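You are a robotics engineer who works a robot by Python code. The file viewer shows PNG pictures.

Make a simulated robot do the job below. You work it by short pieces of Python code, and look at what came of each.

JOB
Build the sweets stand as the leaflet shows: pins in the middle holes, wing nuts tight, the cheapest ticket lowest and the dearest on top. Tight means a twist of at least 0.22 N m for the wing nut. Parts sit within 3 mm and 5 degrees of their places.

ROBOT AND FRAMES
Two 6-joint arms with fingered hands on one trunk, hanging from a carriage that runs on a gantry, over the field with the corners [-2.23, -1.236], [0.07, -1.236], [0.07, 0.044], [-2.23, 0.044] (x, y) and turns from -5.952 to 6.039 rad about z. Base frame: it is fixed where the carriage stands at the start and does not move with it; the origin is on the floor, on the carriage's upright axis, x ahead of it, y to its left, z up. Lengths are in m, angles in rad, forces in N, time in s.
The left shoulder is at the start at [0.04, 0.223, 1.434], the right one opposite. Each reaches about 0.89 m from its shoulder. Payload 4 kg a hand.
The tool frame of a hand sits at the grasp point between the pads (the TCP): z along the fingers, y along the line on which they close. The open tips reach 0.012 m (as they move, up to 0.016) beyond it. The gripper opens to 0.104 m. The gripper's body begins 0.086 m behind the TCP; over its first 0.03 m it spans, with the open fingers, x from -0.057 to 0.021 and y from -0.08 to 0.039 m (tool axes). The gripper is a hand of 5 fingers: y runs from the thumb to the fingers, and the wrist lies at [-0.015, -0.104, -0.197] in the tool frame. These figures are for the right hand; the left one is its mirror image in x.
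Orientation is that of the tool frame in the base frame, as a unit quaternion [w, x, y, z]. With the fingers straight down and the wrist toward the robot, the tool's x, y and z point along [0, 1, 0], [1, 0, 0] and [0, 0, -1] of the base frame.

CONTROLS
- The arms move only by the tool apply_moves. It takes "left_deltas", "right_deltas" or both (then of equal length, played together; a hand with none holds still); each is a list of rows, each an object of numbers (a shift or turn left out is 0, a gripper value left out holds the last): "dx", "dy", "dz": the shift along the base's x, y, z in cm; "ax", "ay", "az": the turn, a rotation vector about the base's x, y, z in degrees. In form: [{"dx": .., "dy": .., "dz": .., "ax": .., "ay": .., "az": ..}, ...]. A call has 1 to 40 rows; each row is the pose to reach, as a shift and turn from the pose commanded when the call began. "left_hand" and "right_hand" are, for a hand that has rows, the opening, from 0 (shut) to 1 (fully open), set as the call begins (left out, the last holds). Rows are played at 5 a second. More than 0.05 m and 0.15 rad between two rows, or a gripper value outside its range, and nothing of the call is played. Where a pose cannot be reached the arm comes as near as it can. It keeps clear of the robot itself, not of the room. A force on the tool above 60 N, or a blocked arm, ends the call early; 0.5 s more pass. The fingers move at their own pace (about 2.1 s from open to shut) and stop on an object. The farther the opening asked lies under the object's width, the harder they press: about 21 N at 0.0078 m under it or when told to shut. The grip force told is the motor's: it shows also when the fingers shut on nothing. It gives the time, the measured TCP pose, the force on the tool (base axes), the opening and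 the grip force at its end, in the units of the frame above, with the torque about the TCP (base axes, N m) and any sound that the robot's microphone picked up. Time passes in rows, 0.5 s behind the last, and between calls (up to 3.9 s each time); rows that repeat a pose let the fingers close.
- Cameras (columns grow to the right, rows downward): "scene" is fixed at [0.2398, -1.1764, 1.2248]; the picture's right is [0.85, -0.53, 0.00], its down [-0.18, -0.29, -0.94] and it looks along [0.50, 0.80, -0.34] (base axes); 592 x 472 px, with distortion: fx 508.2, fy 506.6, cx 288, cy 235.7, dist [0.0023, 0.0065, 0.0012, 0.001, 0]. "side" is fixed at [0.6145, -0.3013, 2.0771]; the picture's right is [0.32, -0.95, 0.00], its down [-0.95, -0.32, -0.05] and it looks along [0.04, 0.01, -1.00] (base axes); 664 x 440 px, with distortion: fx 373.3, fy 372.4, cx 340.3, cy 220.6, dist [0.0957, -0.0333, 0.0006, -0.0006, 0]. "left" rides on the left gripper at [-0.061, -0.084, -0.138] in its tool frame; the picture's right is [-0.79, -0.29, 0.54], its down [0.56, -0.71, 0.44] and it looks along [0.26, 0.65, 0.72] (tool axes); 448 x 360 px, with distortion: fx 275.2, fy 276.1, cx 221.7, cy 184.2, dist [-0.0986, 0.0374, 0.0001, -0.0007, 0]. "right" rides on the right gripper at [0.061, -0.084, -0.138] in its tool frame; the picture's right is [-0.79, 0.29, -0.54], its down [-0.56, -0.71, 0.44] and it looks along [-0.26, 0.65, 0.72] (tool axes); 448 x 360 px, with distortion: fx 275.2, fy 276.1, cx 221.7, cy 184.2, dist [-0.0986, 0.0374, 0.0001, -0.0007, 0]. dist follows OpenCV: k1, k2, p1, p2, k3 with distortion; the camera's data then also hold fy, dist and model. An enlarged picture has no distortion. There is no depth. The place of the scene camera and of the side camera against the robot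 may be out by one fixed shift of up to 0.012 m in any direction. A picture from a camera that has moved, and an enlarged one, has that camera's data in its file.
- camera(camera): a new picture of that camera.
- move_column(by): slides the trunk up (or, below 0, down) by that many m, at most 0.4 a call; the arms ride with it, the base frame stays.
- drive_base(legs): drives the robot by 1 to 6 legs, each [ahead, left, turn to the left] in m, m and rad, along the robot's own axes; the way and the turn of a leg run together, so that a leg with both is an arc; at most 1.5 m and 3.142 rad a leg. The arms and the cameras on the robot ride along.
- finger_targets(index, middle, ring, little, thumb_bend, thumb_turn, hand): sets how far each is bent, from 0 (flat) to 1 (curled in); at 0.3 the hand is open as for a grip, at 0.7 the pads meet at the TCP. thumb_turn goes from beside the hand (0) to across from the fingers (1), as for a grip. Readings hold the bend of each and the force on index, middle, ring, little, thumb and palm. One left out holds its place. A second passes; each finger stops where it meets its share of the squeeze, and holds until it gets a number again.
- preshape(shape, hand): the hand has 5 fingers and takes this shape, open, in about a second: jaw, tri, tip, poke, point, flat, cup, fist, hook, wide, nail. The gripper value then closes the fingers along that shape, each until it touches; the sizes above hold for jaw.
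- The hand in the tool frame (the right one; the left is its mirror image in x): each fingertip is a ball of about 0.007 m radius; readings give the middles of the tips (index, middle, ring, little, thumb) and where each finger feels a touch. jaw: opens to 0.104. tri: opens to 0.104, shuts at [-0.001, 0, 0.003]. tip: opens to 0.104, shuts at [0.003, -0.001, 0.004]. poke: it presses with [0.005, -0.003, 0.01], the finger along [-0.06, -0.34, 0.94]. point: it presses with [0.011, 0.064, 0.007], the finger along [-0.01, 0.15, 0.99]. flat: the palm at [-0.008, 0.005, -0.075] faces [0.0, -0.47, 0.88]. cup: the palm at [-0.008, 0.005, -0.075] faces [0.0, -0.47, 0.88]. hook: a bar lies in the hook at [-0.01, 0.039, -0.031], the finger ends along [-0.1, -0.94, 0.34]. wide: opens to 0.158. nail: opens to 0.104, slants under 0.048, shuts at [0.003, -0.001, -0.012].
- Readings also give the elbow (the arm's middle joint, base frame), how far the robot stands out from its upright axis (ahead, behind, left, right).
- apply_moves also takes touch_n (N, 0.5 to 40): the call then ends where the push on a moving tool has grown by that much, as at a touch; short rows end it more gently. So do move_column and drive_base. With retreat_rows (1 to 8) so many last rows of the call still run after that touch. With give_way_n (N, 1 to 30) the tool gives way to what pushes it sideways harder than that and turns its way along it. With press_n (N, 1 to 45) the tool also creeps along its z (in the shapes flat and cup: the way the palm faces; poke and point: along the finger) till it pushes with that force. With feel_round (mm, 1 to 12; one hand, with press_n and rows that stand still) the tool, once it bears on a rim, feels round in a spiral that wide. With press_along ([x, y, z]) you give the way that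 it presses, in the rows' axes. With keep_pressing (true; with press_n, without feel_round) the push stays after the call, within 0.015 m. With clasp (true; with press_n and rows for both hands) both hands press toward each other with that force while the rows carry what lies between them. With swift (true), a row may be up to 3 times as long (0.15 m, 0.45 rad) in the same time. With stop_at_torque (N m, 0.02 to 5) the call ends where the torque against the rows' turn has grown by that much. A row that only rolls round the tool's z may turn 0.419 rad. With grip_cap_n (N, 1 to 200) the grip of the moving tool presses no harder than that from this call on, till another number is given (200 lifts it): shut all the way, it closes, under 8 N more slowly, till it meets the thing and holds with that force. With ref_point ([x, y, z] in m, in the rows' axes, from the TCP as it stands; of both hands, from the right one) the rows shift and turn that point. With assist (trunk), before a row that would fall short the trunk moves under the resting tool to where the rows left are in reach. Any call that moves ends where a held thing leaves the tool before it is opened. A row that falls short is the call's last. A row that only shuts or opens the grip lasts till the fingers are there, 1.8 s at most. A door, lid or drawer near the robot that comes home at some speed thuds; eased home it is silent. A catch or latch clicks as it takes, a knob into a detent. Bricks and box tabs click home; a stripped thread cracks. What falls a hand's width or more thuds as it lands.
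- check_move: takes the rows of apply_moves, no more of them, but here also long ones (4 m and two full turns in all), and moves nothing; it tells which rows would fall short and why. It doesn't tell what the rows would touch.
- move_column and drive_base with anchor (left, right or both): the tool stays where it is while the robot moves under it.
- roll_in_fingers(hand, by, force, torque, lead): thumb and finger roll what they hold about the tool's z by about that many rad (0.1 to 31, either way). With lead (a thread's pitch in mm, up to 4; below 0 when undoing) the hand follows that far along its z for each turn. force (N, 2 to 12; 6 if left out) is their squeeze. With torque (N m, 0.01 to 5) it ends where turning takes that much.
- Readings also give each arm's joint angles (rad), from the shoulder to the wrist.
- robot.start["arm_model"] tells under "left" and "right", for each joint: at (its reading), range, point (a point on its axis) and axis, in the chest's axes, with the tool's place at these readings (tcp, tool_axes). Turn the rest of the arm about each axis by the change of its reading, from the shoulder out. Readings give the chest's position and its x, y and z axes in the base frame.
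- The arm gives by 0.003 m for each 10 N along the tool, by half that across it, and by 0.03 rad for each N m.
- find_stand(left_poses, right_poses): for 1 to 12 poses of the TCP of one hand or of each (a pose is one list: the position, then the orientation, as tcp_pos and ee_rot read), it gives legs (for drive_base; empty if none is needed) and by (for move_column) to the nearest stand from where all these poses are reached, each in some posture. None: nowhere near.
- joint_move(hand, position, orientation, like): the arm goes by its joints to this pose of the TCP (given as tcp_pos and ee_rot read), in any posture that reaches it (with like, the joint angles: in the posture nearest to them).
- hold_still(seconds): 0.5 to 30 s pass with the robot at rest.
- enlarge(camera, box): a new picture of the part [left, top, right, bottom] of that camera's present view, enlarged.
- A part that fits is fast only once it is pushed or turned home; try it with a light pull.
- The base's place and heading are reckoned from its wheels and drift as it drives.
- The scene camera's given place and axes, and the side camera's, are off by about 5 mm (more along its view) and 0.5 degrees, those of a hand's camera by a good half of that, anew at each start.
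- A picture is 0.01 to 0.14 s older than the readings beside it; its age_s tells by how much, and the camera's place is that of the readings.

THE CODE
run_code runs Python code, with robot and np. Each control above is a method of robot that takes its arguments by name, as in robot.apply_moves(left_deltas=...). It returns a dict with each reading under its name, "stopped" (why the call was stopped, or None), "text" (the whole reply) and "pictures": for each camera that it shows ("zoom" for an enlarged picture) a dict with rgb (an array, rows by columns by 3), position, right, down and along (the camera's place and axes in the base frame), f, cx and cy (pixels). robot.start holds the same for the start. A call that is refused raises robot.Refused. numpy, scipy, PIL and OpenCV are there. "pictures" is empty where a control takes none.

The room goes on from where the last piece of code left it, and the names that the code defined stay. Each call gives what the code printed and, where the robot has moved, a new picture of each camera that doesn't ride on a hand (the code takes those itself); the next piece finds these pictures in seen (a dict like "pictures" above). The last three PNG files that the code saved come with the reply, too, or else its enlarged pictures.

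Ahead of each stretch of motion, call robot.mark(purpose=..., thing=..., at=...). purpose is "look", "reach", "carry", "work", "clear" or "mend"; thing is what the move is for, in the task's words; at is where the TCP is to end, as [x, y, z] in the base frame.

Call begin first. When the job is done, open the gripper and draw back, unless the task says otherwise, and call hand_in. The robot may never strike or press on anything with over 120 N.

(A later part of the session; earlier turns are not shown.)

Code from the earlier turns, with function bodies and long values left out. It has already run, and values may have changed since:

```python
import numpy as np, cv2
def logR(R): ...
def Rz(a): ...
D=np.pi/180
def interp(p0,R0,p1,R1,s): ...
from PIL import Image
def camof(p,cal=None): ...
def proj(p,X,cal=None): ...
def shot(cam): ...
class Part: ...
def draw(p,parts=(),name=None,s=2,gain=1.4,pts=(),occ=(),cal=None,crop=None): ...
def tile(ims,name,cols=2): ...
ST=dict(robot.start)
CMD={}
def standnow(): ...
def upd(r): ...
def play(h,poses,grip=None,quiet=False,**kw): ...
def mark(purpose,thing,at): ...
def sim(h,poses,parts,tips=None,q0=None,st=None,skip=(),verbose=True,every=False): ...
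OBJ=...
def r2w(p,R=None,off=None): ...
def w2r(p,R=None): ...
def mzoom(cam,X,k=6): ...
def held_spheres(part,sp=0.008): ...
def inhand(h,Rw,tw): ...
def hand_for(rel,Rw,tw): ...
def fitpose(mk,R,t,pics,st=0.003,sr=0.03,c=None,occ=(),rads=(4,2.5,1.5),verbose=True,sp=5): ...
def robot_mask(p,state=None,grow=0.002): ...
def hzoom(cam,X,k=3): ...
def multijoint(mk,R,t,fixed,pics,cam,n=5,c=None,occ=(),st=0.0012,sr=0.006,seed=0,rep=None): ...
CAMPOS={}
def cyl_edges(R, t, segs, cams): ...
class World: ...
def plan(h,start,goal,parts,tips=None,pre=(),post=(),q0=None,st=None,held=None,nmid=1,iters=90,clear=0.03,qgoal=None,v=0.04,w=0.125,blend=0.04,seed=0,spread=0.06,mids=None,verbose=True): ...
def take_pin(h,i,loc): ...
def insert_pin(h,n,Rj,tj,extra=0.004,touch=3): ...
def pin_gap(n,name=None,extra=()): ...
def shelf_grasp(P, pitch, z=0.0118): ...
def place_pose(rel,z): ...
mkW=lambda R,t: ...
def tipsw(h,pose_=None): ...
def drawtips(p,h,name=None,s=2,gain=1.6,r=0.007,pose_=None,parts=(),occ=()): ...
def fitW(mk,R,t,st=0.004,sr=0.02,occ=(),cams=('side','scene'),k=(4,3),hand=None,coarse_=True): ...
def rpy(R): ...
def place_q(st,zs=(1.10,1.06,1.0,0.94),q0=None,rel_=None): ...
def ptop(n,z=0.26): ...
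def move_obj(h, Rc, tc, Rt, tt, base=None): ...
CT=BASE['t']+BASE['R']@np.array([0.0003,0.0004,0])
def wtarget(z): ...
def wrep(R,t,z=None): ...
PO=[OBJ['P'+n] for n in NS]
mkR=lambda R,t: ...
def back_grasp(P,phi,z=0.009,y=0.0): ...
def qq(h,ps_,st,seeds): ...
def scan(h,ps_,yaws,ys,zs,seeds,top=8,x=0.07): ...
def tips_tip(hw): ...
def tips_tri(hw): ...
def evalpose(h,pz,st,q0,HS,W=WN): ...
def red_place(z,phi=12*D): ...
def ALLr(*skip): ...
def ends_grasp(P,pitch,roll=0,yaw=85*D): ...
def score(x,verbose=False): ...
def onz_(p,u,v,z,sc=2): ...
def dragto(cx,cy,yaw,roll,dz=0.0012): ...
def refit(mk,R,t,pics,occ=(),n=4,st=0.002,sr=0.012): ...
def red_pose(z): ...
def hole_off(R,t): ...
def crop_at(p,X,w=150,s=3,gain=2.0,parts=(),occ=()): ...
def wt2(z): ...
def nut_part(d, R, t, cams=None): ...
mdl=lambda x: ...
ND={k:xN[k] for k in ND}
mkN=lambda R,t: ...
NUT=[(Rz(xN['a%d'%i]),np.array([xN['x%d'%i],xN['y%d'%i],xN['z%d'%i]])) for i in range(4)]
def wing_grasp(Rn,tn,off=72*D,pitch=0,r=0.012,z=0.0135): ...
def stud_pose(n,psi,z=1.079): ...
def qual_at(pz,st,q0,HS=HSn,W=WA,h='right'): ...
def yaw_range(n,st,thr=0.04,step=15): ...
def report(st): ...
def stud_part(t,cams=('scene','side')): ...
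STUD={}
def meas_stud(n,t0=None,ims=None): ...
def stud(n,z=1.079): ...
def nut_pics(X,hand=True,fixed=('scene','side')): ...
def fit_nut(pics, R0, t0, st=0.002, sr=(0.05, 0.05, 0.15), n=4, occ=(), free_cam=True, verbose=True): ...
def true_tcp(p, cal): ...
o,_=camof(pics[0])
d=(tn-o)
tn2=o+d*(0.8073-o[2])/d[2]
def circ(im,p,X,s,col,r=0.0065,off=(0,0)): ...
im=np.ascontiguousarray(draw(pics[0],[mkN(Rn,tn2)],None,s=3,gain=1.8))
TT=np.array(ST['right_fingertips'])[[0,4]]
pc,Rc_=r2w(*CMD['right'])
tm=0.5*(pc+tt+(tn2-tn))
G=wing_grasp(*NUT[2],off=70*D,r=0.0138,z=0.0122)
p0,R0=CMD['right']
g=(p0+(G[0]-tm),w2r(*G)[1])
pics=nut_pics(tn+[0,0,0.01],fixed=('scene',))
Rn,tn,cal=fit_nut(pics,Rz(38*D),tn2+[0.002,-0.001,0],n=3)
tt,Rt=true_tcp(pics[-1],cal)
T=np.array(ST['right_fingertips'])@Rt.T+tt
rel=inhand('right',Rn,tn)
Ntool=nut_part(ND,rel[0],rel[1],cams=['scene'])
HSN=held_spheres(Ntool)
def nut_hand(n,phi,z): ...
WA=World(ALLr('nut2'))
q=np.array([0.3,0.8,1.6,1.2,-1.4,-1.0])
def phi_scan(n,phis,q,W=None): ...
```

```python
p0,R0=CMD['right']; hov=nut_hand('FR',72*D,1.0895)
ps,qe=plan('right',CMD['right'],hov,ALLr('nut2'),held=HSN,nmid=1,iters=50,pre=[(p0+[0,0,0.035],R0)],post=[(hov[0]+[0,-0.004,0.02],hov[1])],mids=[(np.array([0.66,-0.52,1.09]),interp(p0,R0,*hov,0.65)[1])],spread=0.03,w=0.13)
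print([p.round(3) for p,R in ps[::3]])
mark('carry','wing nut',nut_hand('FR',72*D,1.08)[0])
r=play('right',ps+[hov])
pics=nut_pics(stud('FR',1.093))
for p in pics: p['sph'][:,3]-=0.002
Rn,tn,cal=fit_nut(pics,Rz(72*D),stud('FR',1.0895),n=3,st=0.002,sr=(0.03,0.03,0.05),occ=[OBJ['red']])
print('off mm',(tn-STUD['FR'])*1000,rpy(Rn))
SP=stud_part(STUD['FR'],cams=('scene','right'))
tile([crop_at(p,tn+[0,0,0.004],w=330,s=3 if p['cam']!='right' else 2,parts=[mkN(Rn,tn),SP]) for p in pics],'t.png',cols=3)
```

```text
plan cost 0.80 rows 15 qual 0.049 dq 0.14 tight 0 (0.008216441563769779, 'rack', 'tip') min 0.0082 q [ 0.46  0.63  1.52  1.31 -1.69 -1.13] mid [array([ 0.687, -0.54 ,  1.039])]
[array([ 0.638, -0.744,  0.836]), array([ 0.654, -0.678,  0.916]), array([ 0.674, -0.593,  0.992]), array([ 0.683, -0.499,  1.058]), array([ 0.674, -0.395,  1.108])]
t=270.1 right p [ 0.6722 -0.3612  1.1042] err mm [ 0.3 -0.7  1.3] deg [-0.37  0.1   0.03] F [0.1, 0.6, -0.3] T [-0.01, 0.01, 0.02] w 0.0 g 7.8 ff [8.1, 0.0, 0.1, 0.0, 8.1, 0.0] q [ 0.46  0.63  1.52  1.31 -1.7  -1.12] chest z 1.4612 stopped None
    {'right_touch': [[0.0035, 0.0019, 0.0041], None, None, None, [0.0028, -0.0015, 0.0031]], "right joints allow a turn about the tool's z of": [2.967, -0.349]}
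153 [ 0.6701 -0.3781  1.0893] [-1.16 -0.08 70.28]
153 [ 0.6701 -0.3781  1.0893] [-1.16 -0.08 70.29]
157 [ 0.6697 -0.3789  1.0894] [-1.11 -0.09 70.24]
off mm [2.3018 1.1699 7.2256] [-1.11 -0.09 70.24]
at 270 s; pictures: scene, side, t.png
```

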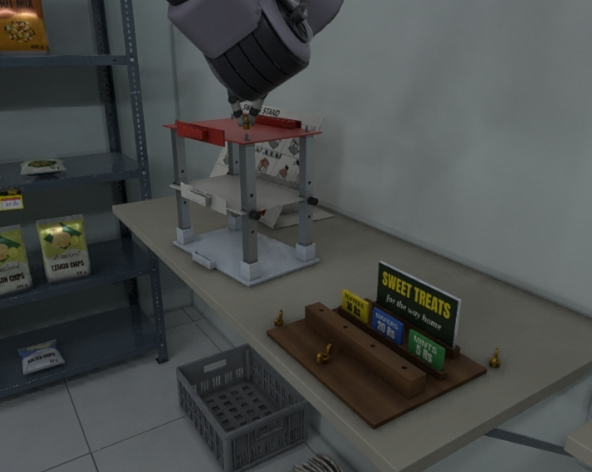

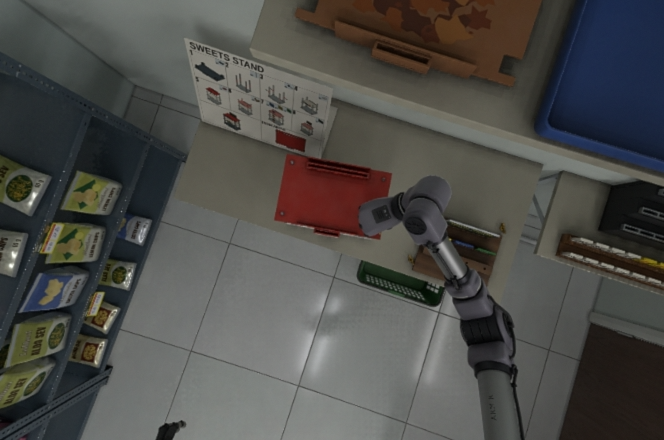

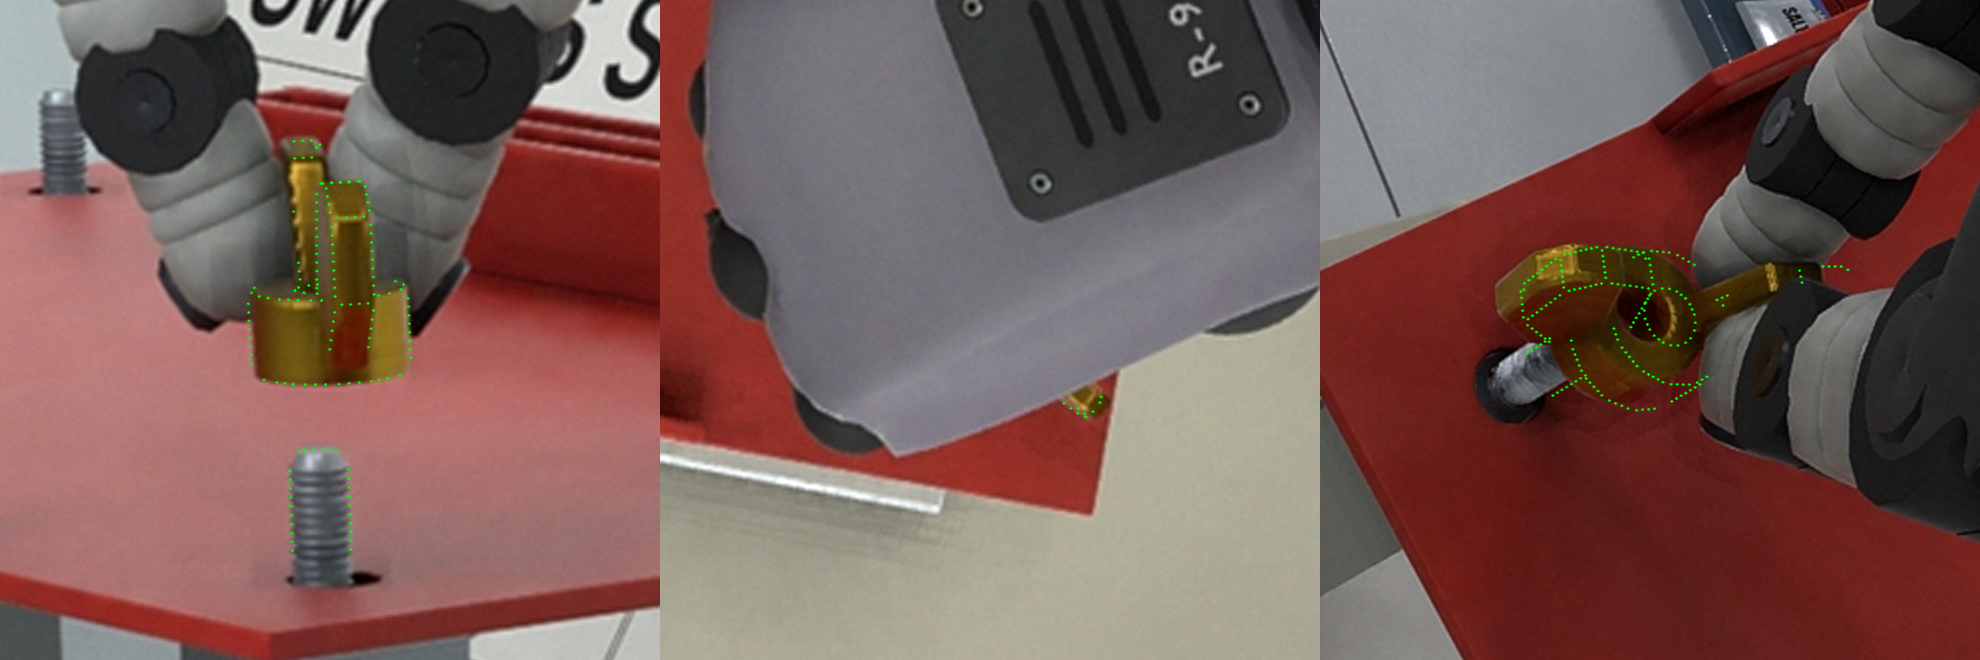

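```python
def stud_fixed(n,cams=('scene','right')):
    t=STUD[n]; E,O=cyl_edges(np.eye(3),t,[(0.0028,-0.0118,-0.001,0,0,0.0008)],[c for c in cams if c in CAMPOS])
    P=Part(E,[([-0.0025,-0.0025,-0.014],[0.0025,0.0025,0])],None,t); P.only=np.array(O); return P
def align_nut(n,Rn,tn,k=3,name='t.png',st=0.0012,sr=(0.02,0.02,0.04),hand=True):
    pics=nut_pics(tn+[0,0,0.004]); hp2=robot_mask(shot('right')); 
    for p in pics+[hp2]: p['sph'][:,3]-=0.002
    fixed=[stud_fixed(n),OBJ['red']]
    R1,t1,cal=multijoint(mkN,Rn,tn,fixed,pics+[hp2],'right',n=k,c=tn+[0,0,0.01],st=st,sr=np.array(sr),rep=lambda R,t:(((t-STUD[n])*1000).round(2),rpy(R)))
    ims=[]
    for p in pics:
        s=3 if p['cam']!='right' else 2; im=draw(p,[mkN(R1,t1)]+fixed,None,s=s,gain=2.0,cal=cal); u,v=((proj(p,t1+[0,0,0.004],cal)+0.5)*s).astype(int); w=330
        u=np.clip(u,w,im.shape[1]-w); v=np.clip(v,w,im.shape[0]-w); ims.append(im[v-w:v+w,u-w:u+w])
    tile(ims,name,cols=3); print('best',((t1-STUD[n])*1000).round(2),rpy(R1)); return R1,t1
Rn,tn=align_nut('FR',Rn,tn)
```

```text
1091.5 (array([2.07, 1.31, 7.46]), array([-1.16, -0.7 , 70.72]))
1090.1 (array([1.78, 1.31, 7.49]), array([-1.12, -0.6 , 71.18]))
1091.8 (array([2.06, 1.38, 7.44]), array([-0.81, -0.66, 70.46]))
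best [2.06 1.38 7.44] [-0.81 -0.66 70.46]
at 270 s; pictures: t.png
```

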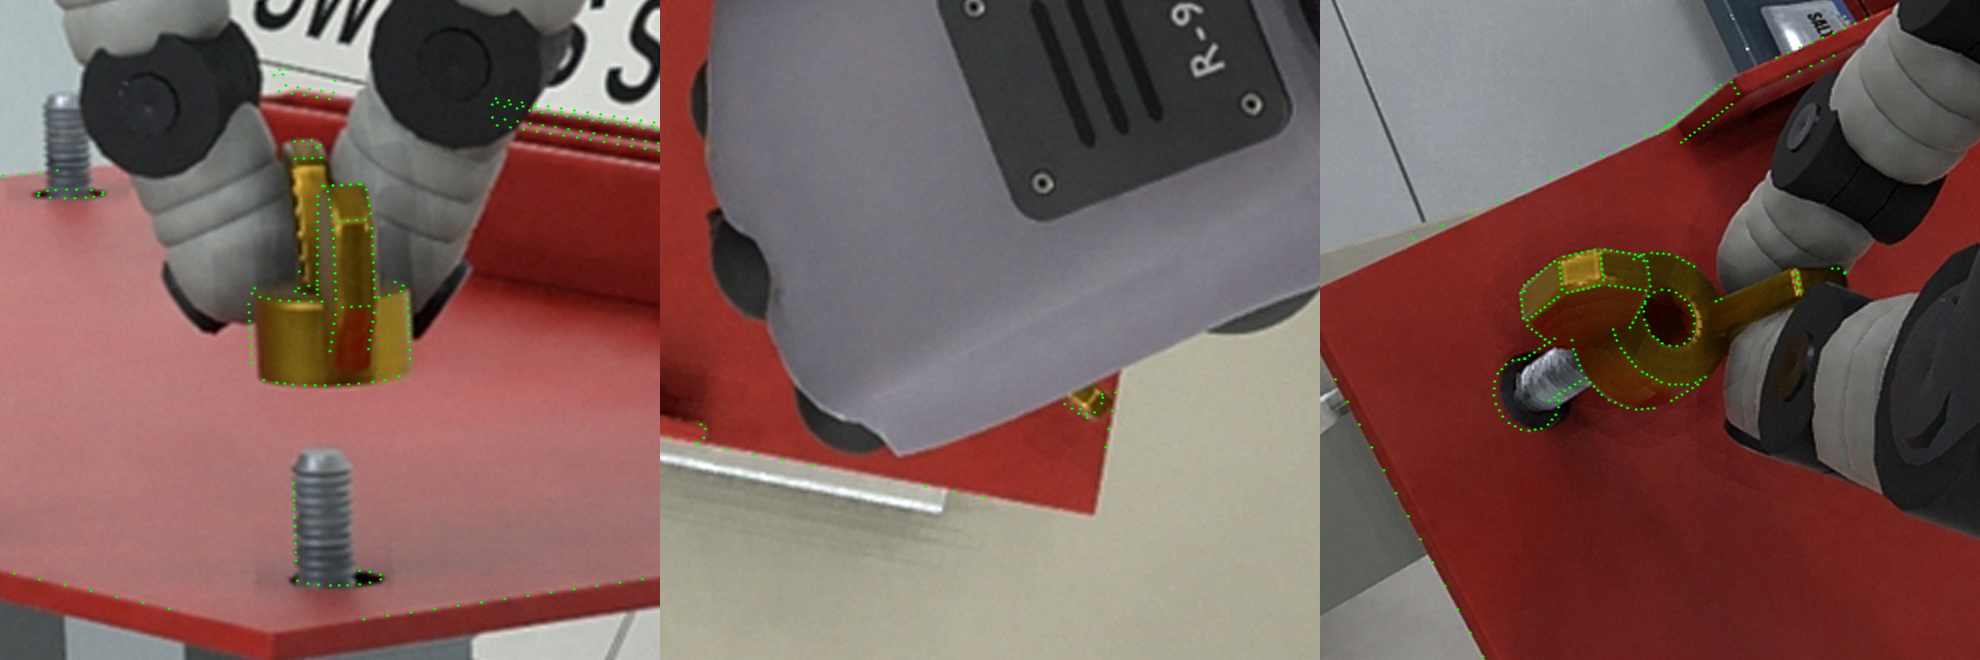

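```python
rel=inhand('right',Rn,tn); phi0=70.5*D
ps=[nut_hand('FR',phi0,z) for z in (1.0875,1.0845,1.0828,1.0818)]
r=play('right',ps)
Rn,tn=align_nut('FR',Rz(phi0),stud('FR',1.0818),k=2,st=0.0008,sr=(0.01,0.01,0.02))
```

```text
t=271.1 right p [ 0.6703 -0.3614  1.0963] err mm [0.3 0.4 1.4] deg [ 0.06 -0.12  0.02] F [-0.3, 0.6, 1.3] T [-0.01, 0.02, 0.02] w 0.0 g 8.5 ff [8.2, 0.1, 0.0, 0.1, 8.3, 0.0] q [ 0.46  0.62  1.5   1.31 -1.69 -1.13] chest z 1.4612 stopped None
    {'right_touch': [[0.0037, 0.0025, 0.0034], None, None, None, [0.0022, -0.0015, 0.0039]], "right joints allow a turn about the tool's z of": [2.967, -0.349]}
1024.7 (array([0.32, 0.75, 0.26]), array([-0.57,  0.87, 70.27]))
1009.9 (array([-0.15,  1.26, -0.46]), array([-0.65,  1.23, 69.7 ]))
best [0.32 0.75 0.26] [-0.57  0.87 70.27]
at 271 s; pictures: scene, side, t.png
```

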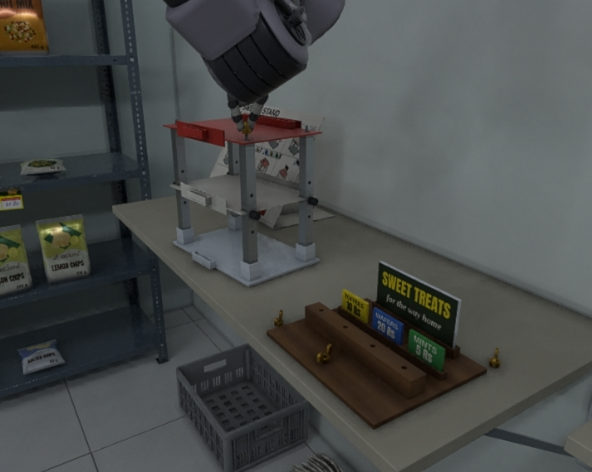

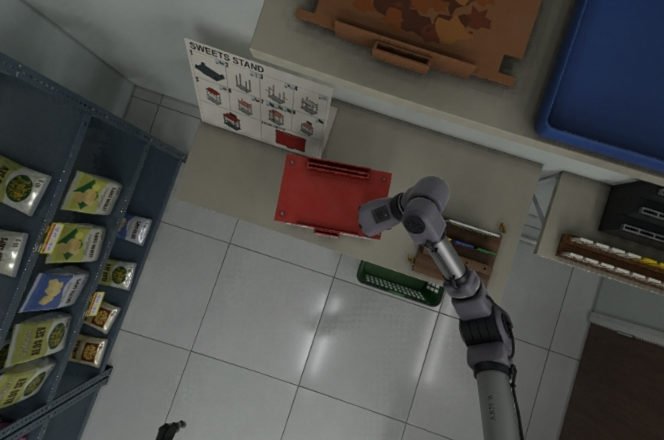

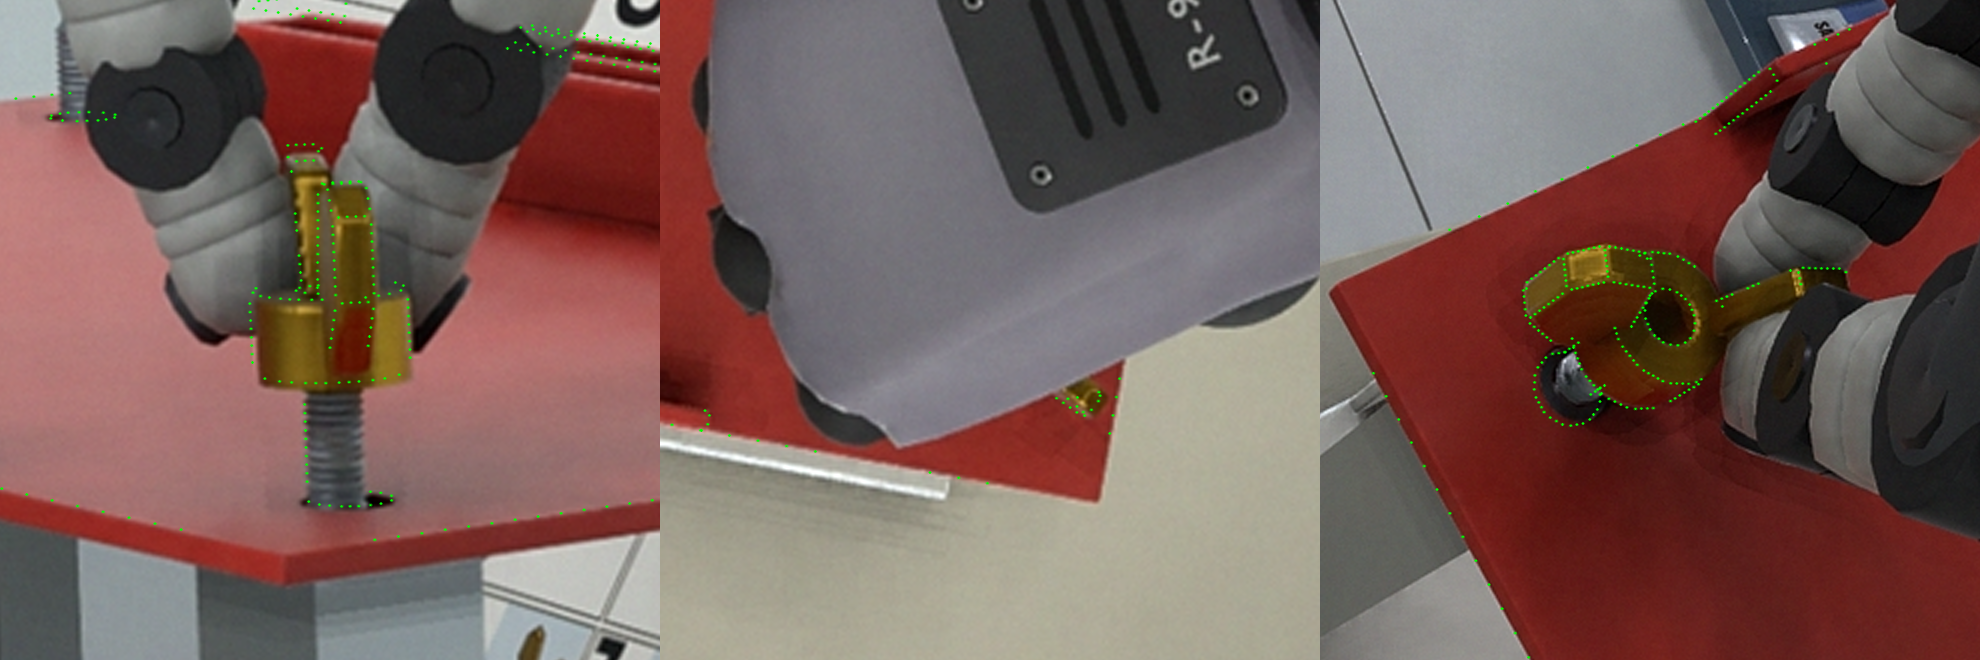

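```python
r=upd(robot.hold_still(seconds=0.6)); print(r['right_mean force'],r['right_wrist_torque'])
s=mzoom('scene',stud('FR',1.085),6); Image.fromarray(crop_at(s,stud('FR',1.087),w=480,s=7,gain=2.2)).save('t.png')
pics=nut_pics(tn+[0,0,0.004]); 
for p in pics: p['sph'][:,3]-=0.003
R1,t1,cal=fit_nut(pics,Rn,tn,n=2,st=0.0008,sr=(0.03,0.03,0.02),occ=[OBJ['red']]); print((t1-STUD['FR'])*1000, rpy(R1))
```

```text
[-0.1, 0.6, 1.04] [-0.03, -0.03, 0.0]
185 [ 0.6681 -0.3794  1.0816] [-0.21  2.65 69.87]
185 [ 0.6681 -0.3794  1.0816] [-0.22  2.69 69.9 ]
[ 0.6331  0.6672 -0.6445] [-0.22  2.69 69.9 ]
at 272 s; pictures: scene, side, t.png
```

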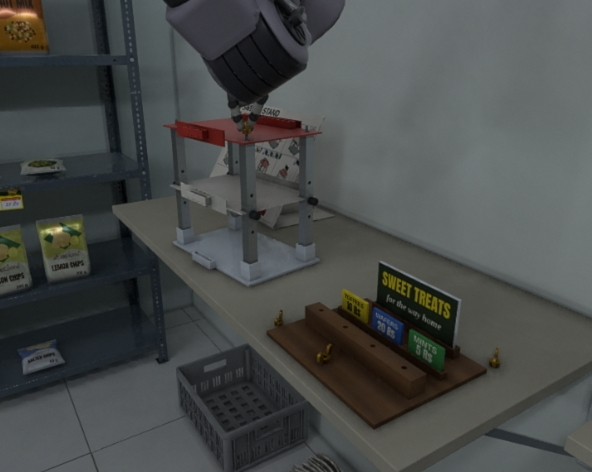

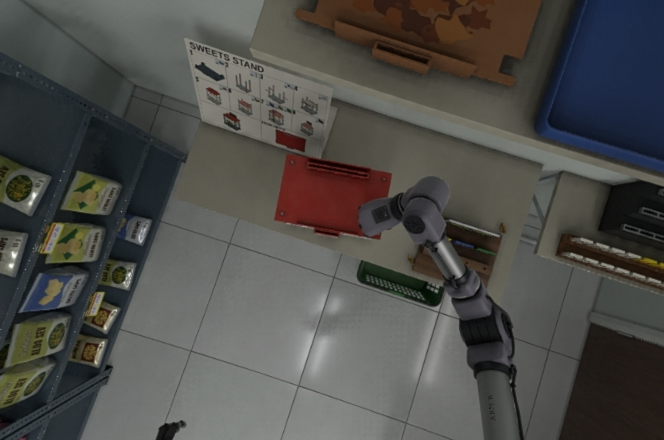

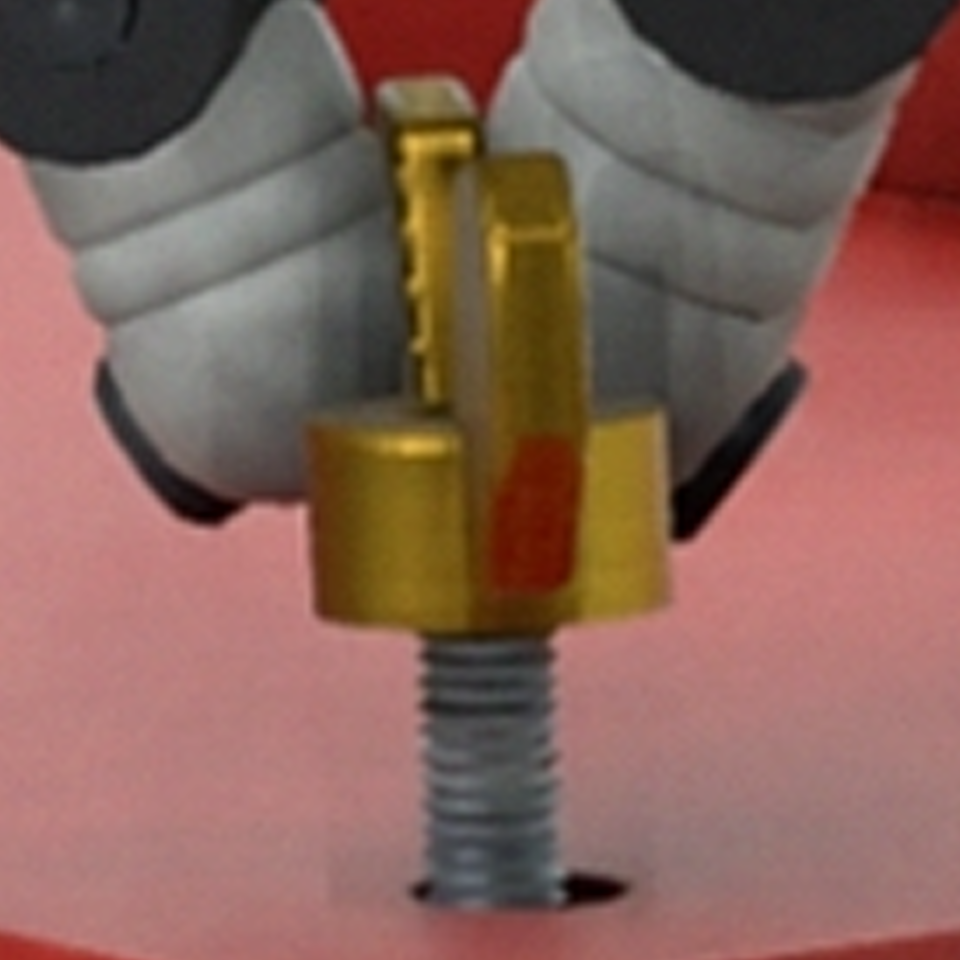

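```python
mark('work','wing nut',CMD['right'][0])
sh=np.array([-0.0005,-0.0006,0])
def nut_turn(n,phi,z): p,R=nut_hand(n,phi,z); return p+sh,R
phis=[70,66,60,53,46,39,32,25,18,12,10]
ps=[nut_turn('FR',a*D,1.0818-(70-a)/360*0.001) for a in phis]
r=play('right',ps+[ps[-1]],stop_at_torque=0.12); print(r.get('right_mean force'))
def look_nut(n,phi,z,hand=True,k=2,sr=(0.03,0.03,0.08),st=0.001,name='t.png',shrink=0.003):
    pics=nut_pics(stud(n,z+0.006),hand=hand)
    for p in pics: p['sph'][:,3]-=shrink
    R1,t1,cal=fit_nut(pics,Rz(phi),stud(n,z),n=k,st=st,sr=sr,occ=[OBJ['red']],verbose=False)
    print('nut off',((t1-STUD[n])*1000).round(2),rpy(R1))
    ims=[]
    for p in pics:
        s=4 if p['cam']!='right' else 2; im=draw(p,[mkN(R1,t1)],None,s=s,gain=2.0,cal=cal,occ=[OBJ['red']]); u,v=((proj(p,t1+[0,0,0.006],cal)+0.5)*s).astype(int); w=330
        u=np.clip(u,w,im.shape[1]-w); v=np.clip(v,w,im.shape[0]-w); ims.append(im[v-w:v+w,u-w:u+w])
    tile(ims,name,cols=3); return R1,t1
Rn,tn=look_nut('FR',10*D,1.0812)
```

```text
t=274.6 right p [ 0.6772 -0.3744  1.0953] err mm [-0.9 -0.3  0.6] deg [-0.11 -0.13  0.18] F [-1.1, 0.3, 0.0] T [0.01, -0.04, 0.0] w 0.0 g 8.3 ff [8.6, 0.1, 0.0, 0.1, 8.6, 0.1] q [ 0.09  0.62  1.95  0.65 -1.23  0.  ] chest z 1.4612 stopped None
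    {'right_touch': [[0.0039, 0.0022, 0.0044], None, None, None, [0.0023, -0.0014, 0.0026]], "right joints allow a turn about the tool's z of": [2.094, -1.396]}
None
nut off [-1.92  0.68 -1.52] [-0.6   0.35  6.47]
at 275 s; pictures: scene, side, t.png
```

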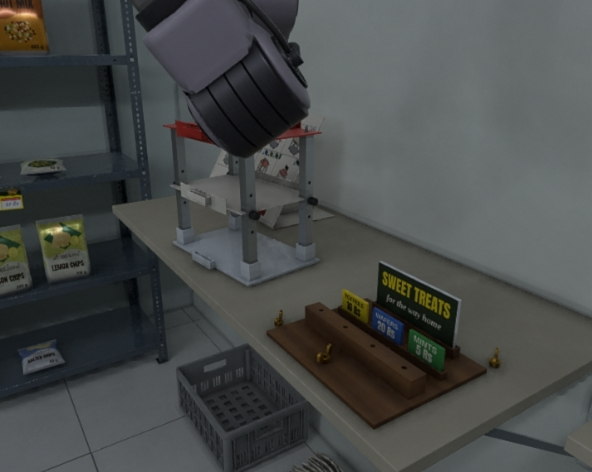

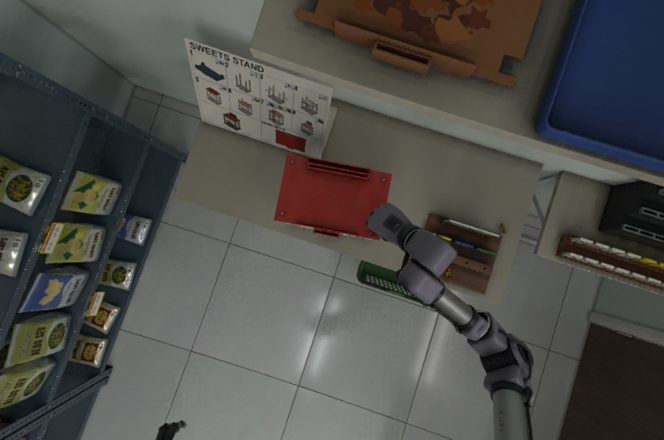

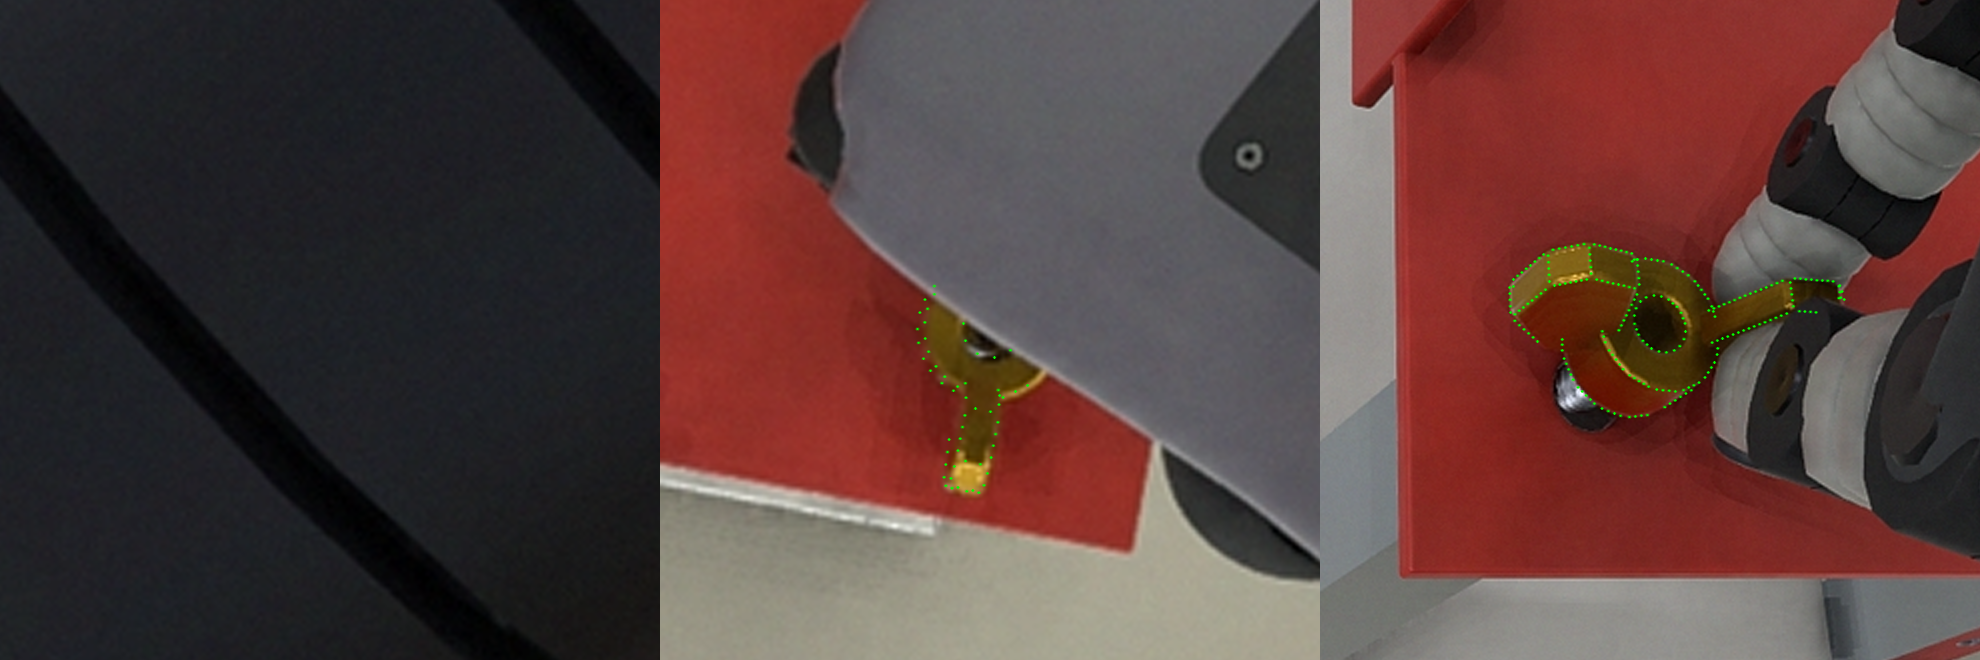

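```python
r=upd(robot.hold_still(seconds=0.5)); print(r['right_mean force'],r['right_wrist_torque'])
pics=nut_pics(tn+[0,0,0.004],fixed=('side',)); hp2=robot_mask(shot('right')); pics.append(hp2)
for p in pics: p['sph'][:,3]-=0.003
sd=mzoom('side',np.array([CT[0],CT[1],1.07]),3.4)
Rr,tr=fitpose(mkR,OBJ['red'].R,OBJ['red'].t,[sd],st=np.array([0.002,0.002,0.00001]),sr=np.array([1e-5,1e-5,0.01]),occ=PO); wrep(Rr,tr)
R1,t1,cal=multijoint(mkN,Rn,tn,[mkR(Rr,tr)],pics,'right',n=3,c=tn+[0,0,0.01],st=0.001,sr=np.array([0.02,0.02,0.03]),rep=lambda R,t:(((t-STUD['FR'])*1000).round(2),rpy(R)))
z6=hzoom('right',stud('FR',1.078),6); z6['sph'][:,3]-=0.003; CAMPOS['right']=camof(z6,cal)[0]
draw(z6,[mkN(R1,t1),mkR(Rr,tr),stud_fixed('FR',('right',))],'h.png',s=2.5,gain=2.2,cal=cal)
Image.fromarray(crop_at(pics[0],t1,w=400,s=10,gain=2.4,parts=[mkR(Rr,tr)])).save('s.png')
```

```text
[0.47, 0.0, -0.31] [0.0, -0.03, -0.02]
side n=620 med=0.26
tx=-0.0008(0.0001)  ty=-0.0001(0.0001)  tz=0.0000(0.0000)  rx=0.0000(0.0000)  ry=-0.0000(0.0000)  rz=-0.0044(0.0011)
shelf off (base frame) mm [-0.7419 -1.0864] z 1.0684 rpy [-0.01  0.05 -0.1 ]
832.5 (array([-1.38,  0.21, -1.43]), array([ 0.03, -0.13,  7.09]))
832.6 (array([-1.36,  0.2 , -1.44]), array([ 0.02, -0.19,  7.09]))
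833.0 (array([-1.35,  0.23, -1.54]), array([ 0.13, -0.19,  7.08]))
at 275 s; pictures: scene, side, h.png, s.png
```

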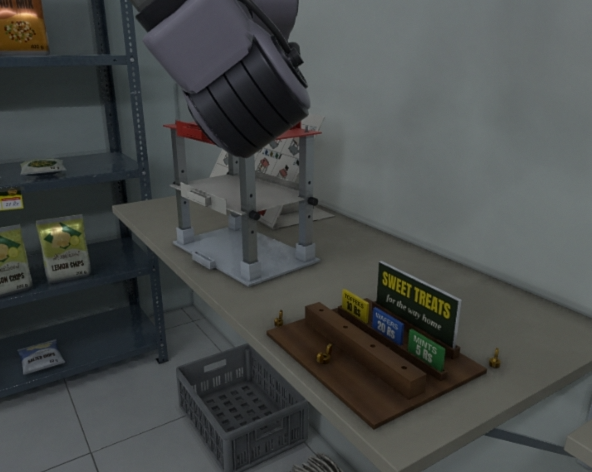

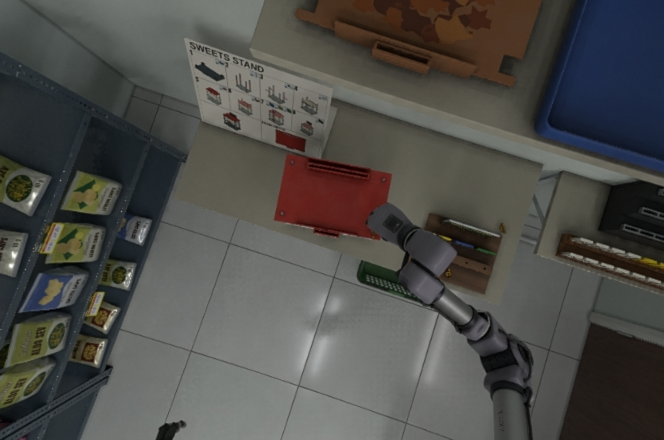

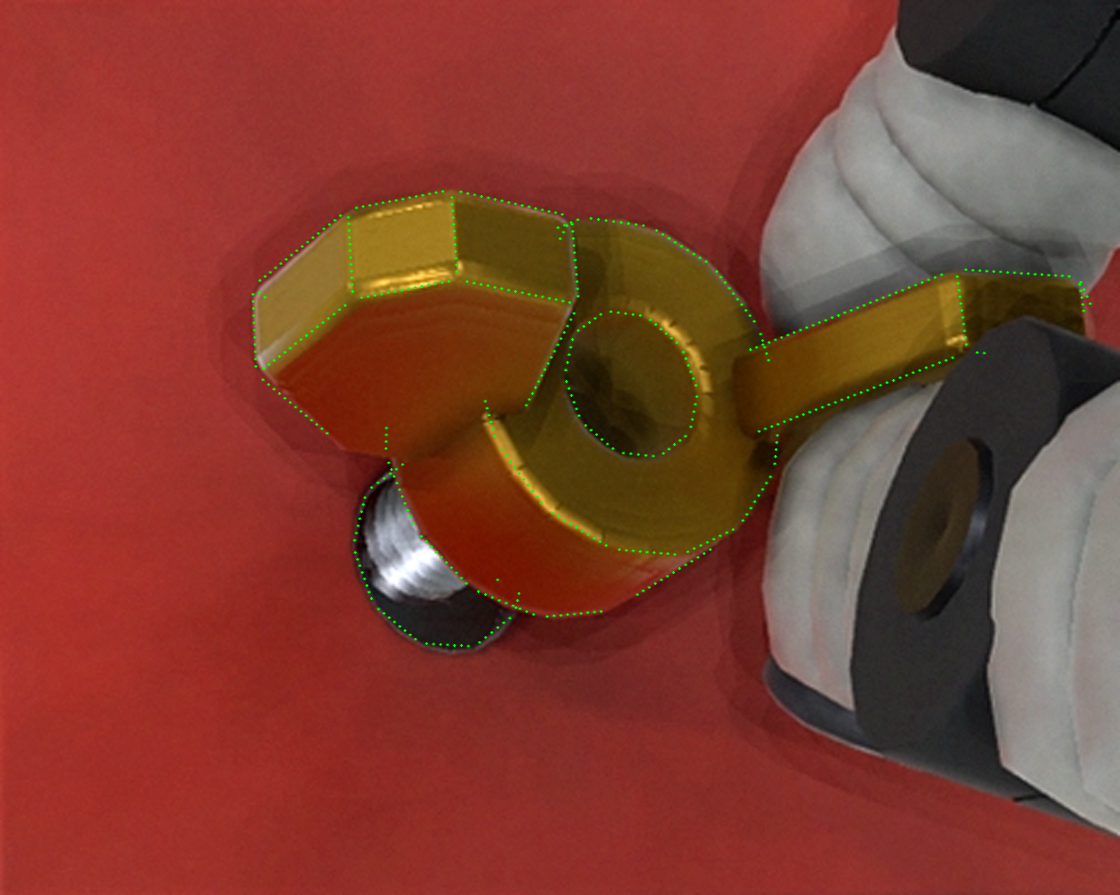

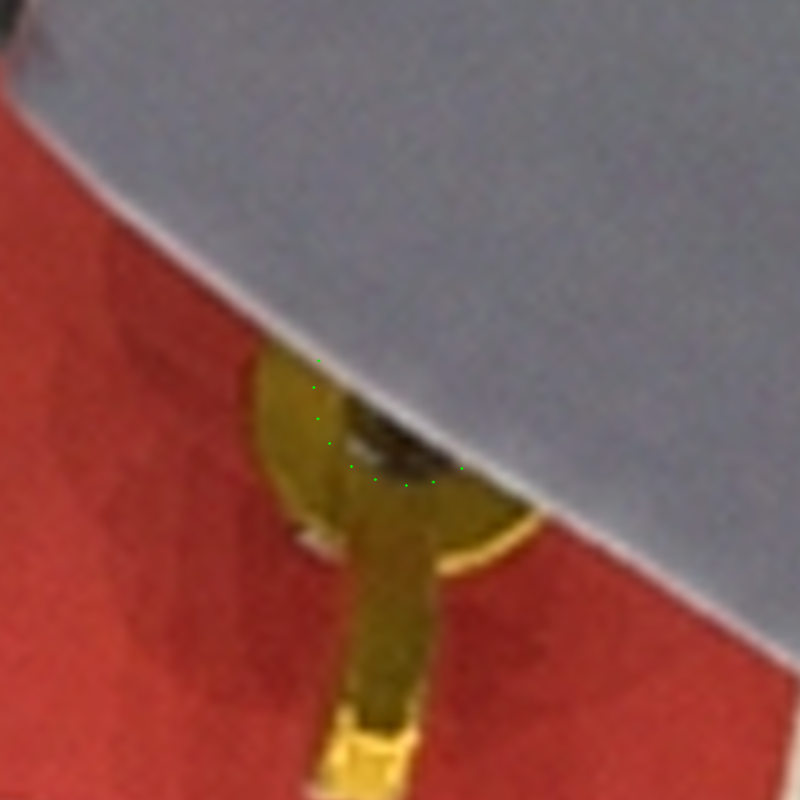

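```python
Rn,tn=R1,t1; rel=inhand('right',Rz(7.1*D),tn); sh=np.zeros(3)
phis=np.array([4,-2,-9,-16,-23,-30,-37,-44,-51,-58,-65,-70,-72]); 
ps=[]
for a in phis:
    s=min(1,(7-a)/25); p,R=nut_hand('FR',a*D,tn[2]-0.0015*s-(7-a)/360*0.001); ps.append((p+(1-s)*np.array([*(tn-STUD['FR'])[:2],0]),R))
r=play('right',ps+[ps[-1]]*2,stop_at_torque=0.12); print(r.get('right_mean force'))
Rn,tn=look_nut('FR',-72*D,1.0795)
```

```text
t=278.2 right p [ 0.6676 -0.3916  1.0944] err mm [-0.2 -1.9  1.4] deg [0.11 0.2  0.25] F [0.2, -0.5, 0.3] T [-0.04, 0.02, -0.03] w 0.0 g 7.7 ff [8.7, 0.0, 0.0, 0.1, 8.6, 0.1] q [ 0.28  0.05  1.74 -0.62 -1.67  0.97] chest z 1.4612 stopped None
    {'left_mean force': [-0.24, 0.46, 0.3], 'right_mean force': [0.18, -0.56, 0.37], 'right_touch': [[0.0046, 0.0006, 0.0033], None, None, None, [0.0018, -0.0027, 0.0026]], "right joints allow a turn about the tool's z of": [0.698, -2.793]}
[0.18, -0.56, 0.37]
nut off [ 0.29  1.17 -2.93] [  0.36  -0.29 -71.89]
at 278 s; pictures: scene, side, t.png
```

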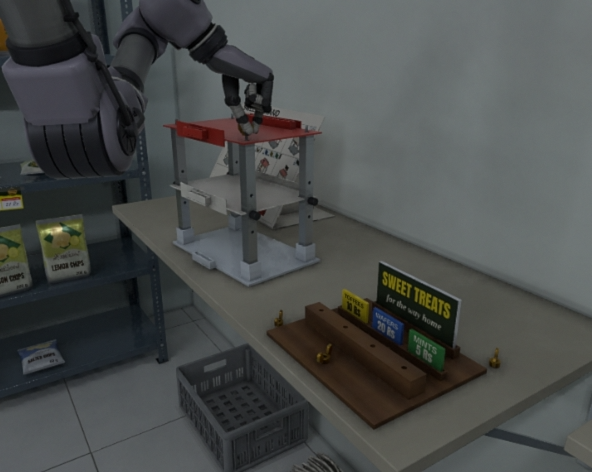

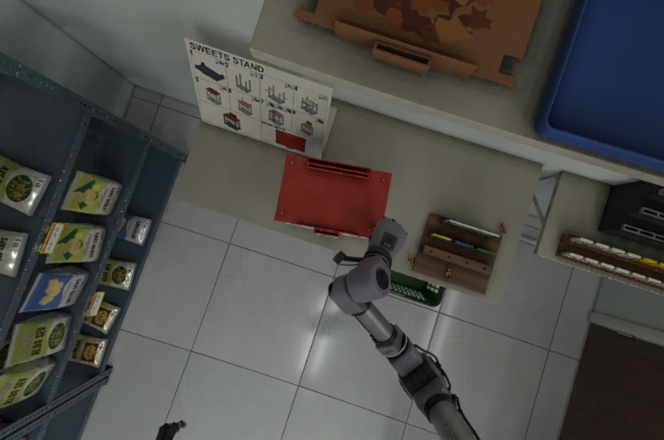

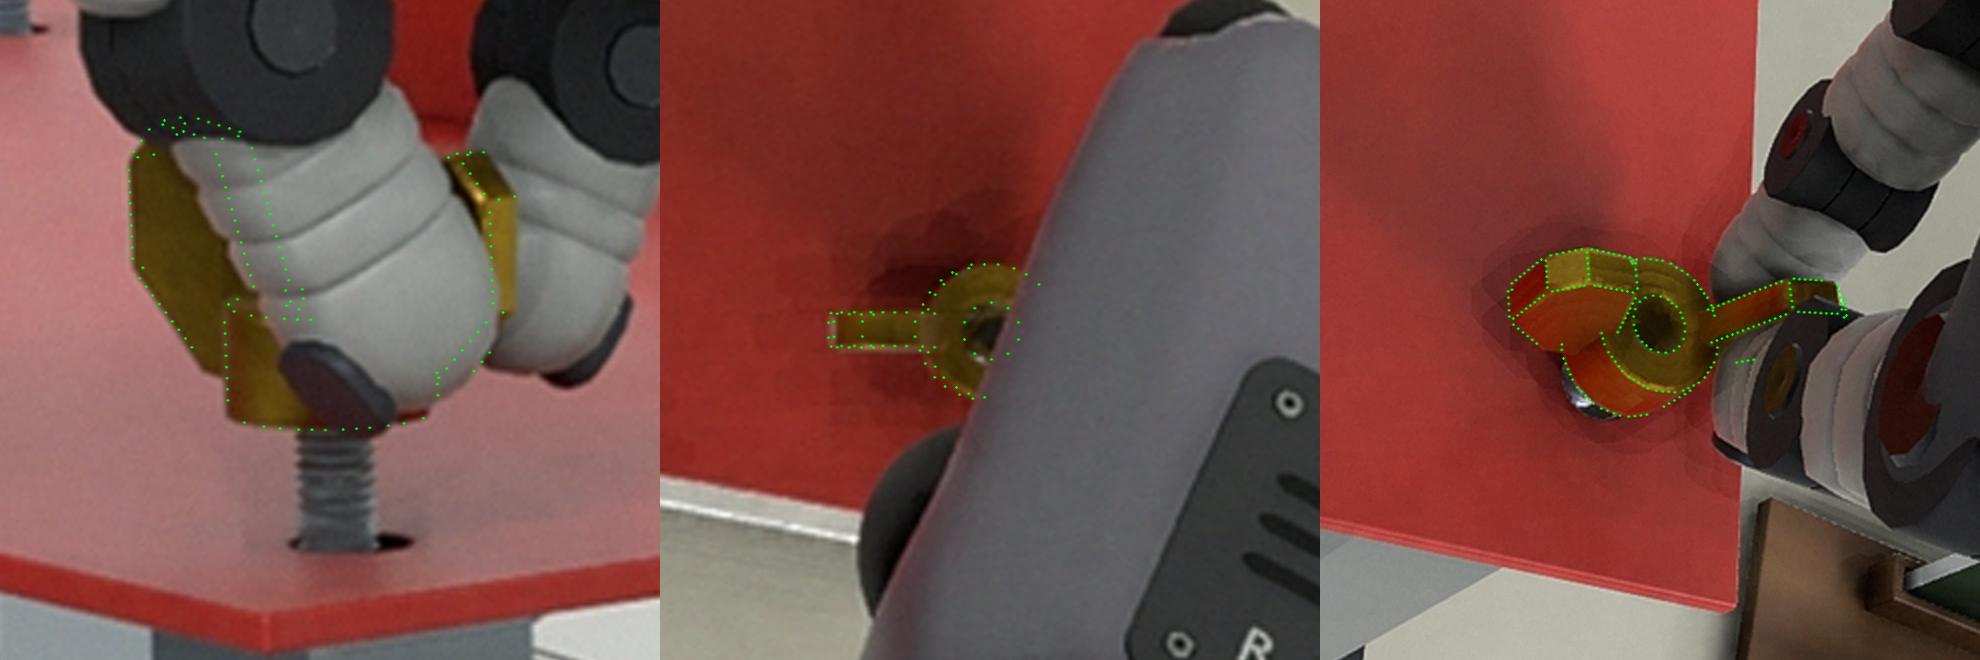

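```python
p0,R0=CMD['right']
ps=[(p0+[0.0,-0.0004,-z],R0) for z in (0.0007,0.0014,0.0021,0.0028,0.0035)]
r=play('right',ps+[ps[-1]]*2,touch_n=2.0); print(r.get('right_mean force'))
Rn,tn=look_nut('FR',-72*D,1.0780,st=0.0015)
```

```text
t=279.7 right p [ 0.6682 -0.391   1.0894] err mm [ 0.4 -0.9 -0.1] deg [0.11 0.2  0.25] F [-0.1, -0.5, -1.7] T [-0.04, -0.01, -0.03] w 0.0 g 7.7 ff [8.6, 0.0, 0.0, 0.1, 8.8, 0.0] q [ 0.27  0.05  1.74 -0.62 -1.66  0.98] chest z 1.4612 stopped None
    {'left_mean force': [0.31, -0.15, -0.1], 'right_mean force': [0.11, -0.25, -1.14], 'right_touch': [[0.0039, 0.0016, 0.0039], None, None, None, [0.002, -0.0033, 0.0039]], "right joints allow a turn about the tool's z of": [0.698, -2.793]}
[0.11, -0.25, -1.14]
nut off [ 0.37  1.36 -7.98] [  1.11  -0.15 -71.21]
at 280 s; pictures: scene, side, t.png
```

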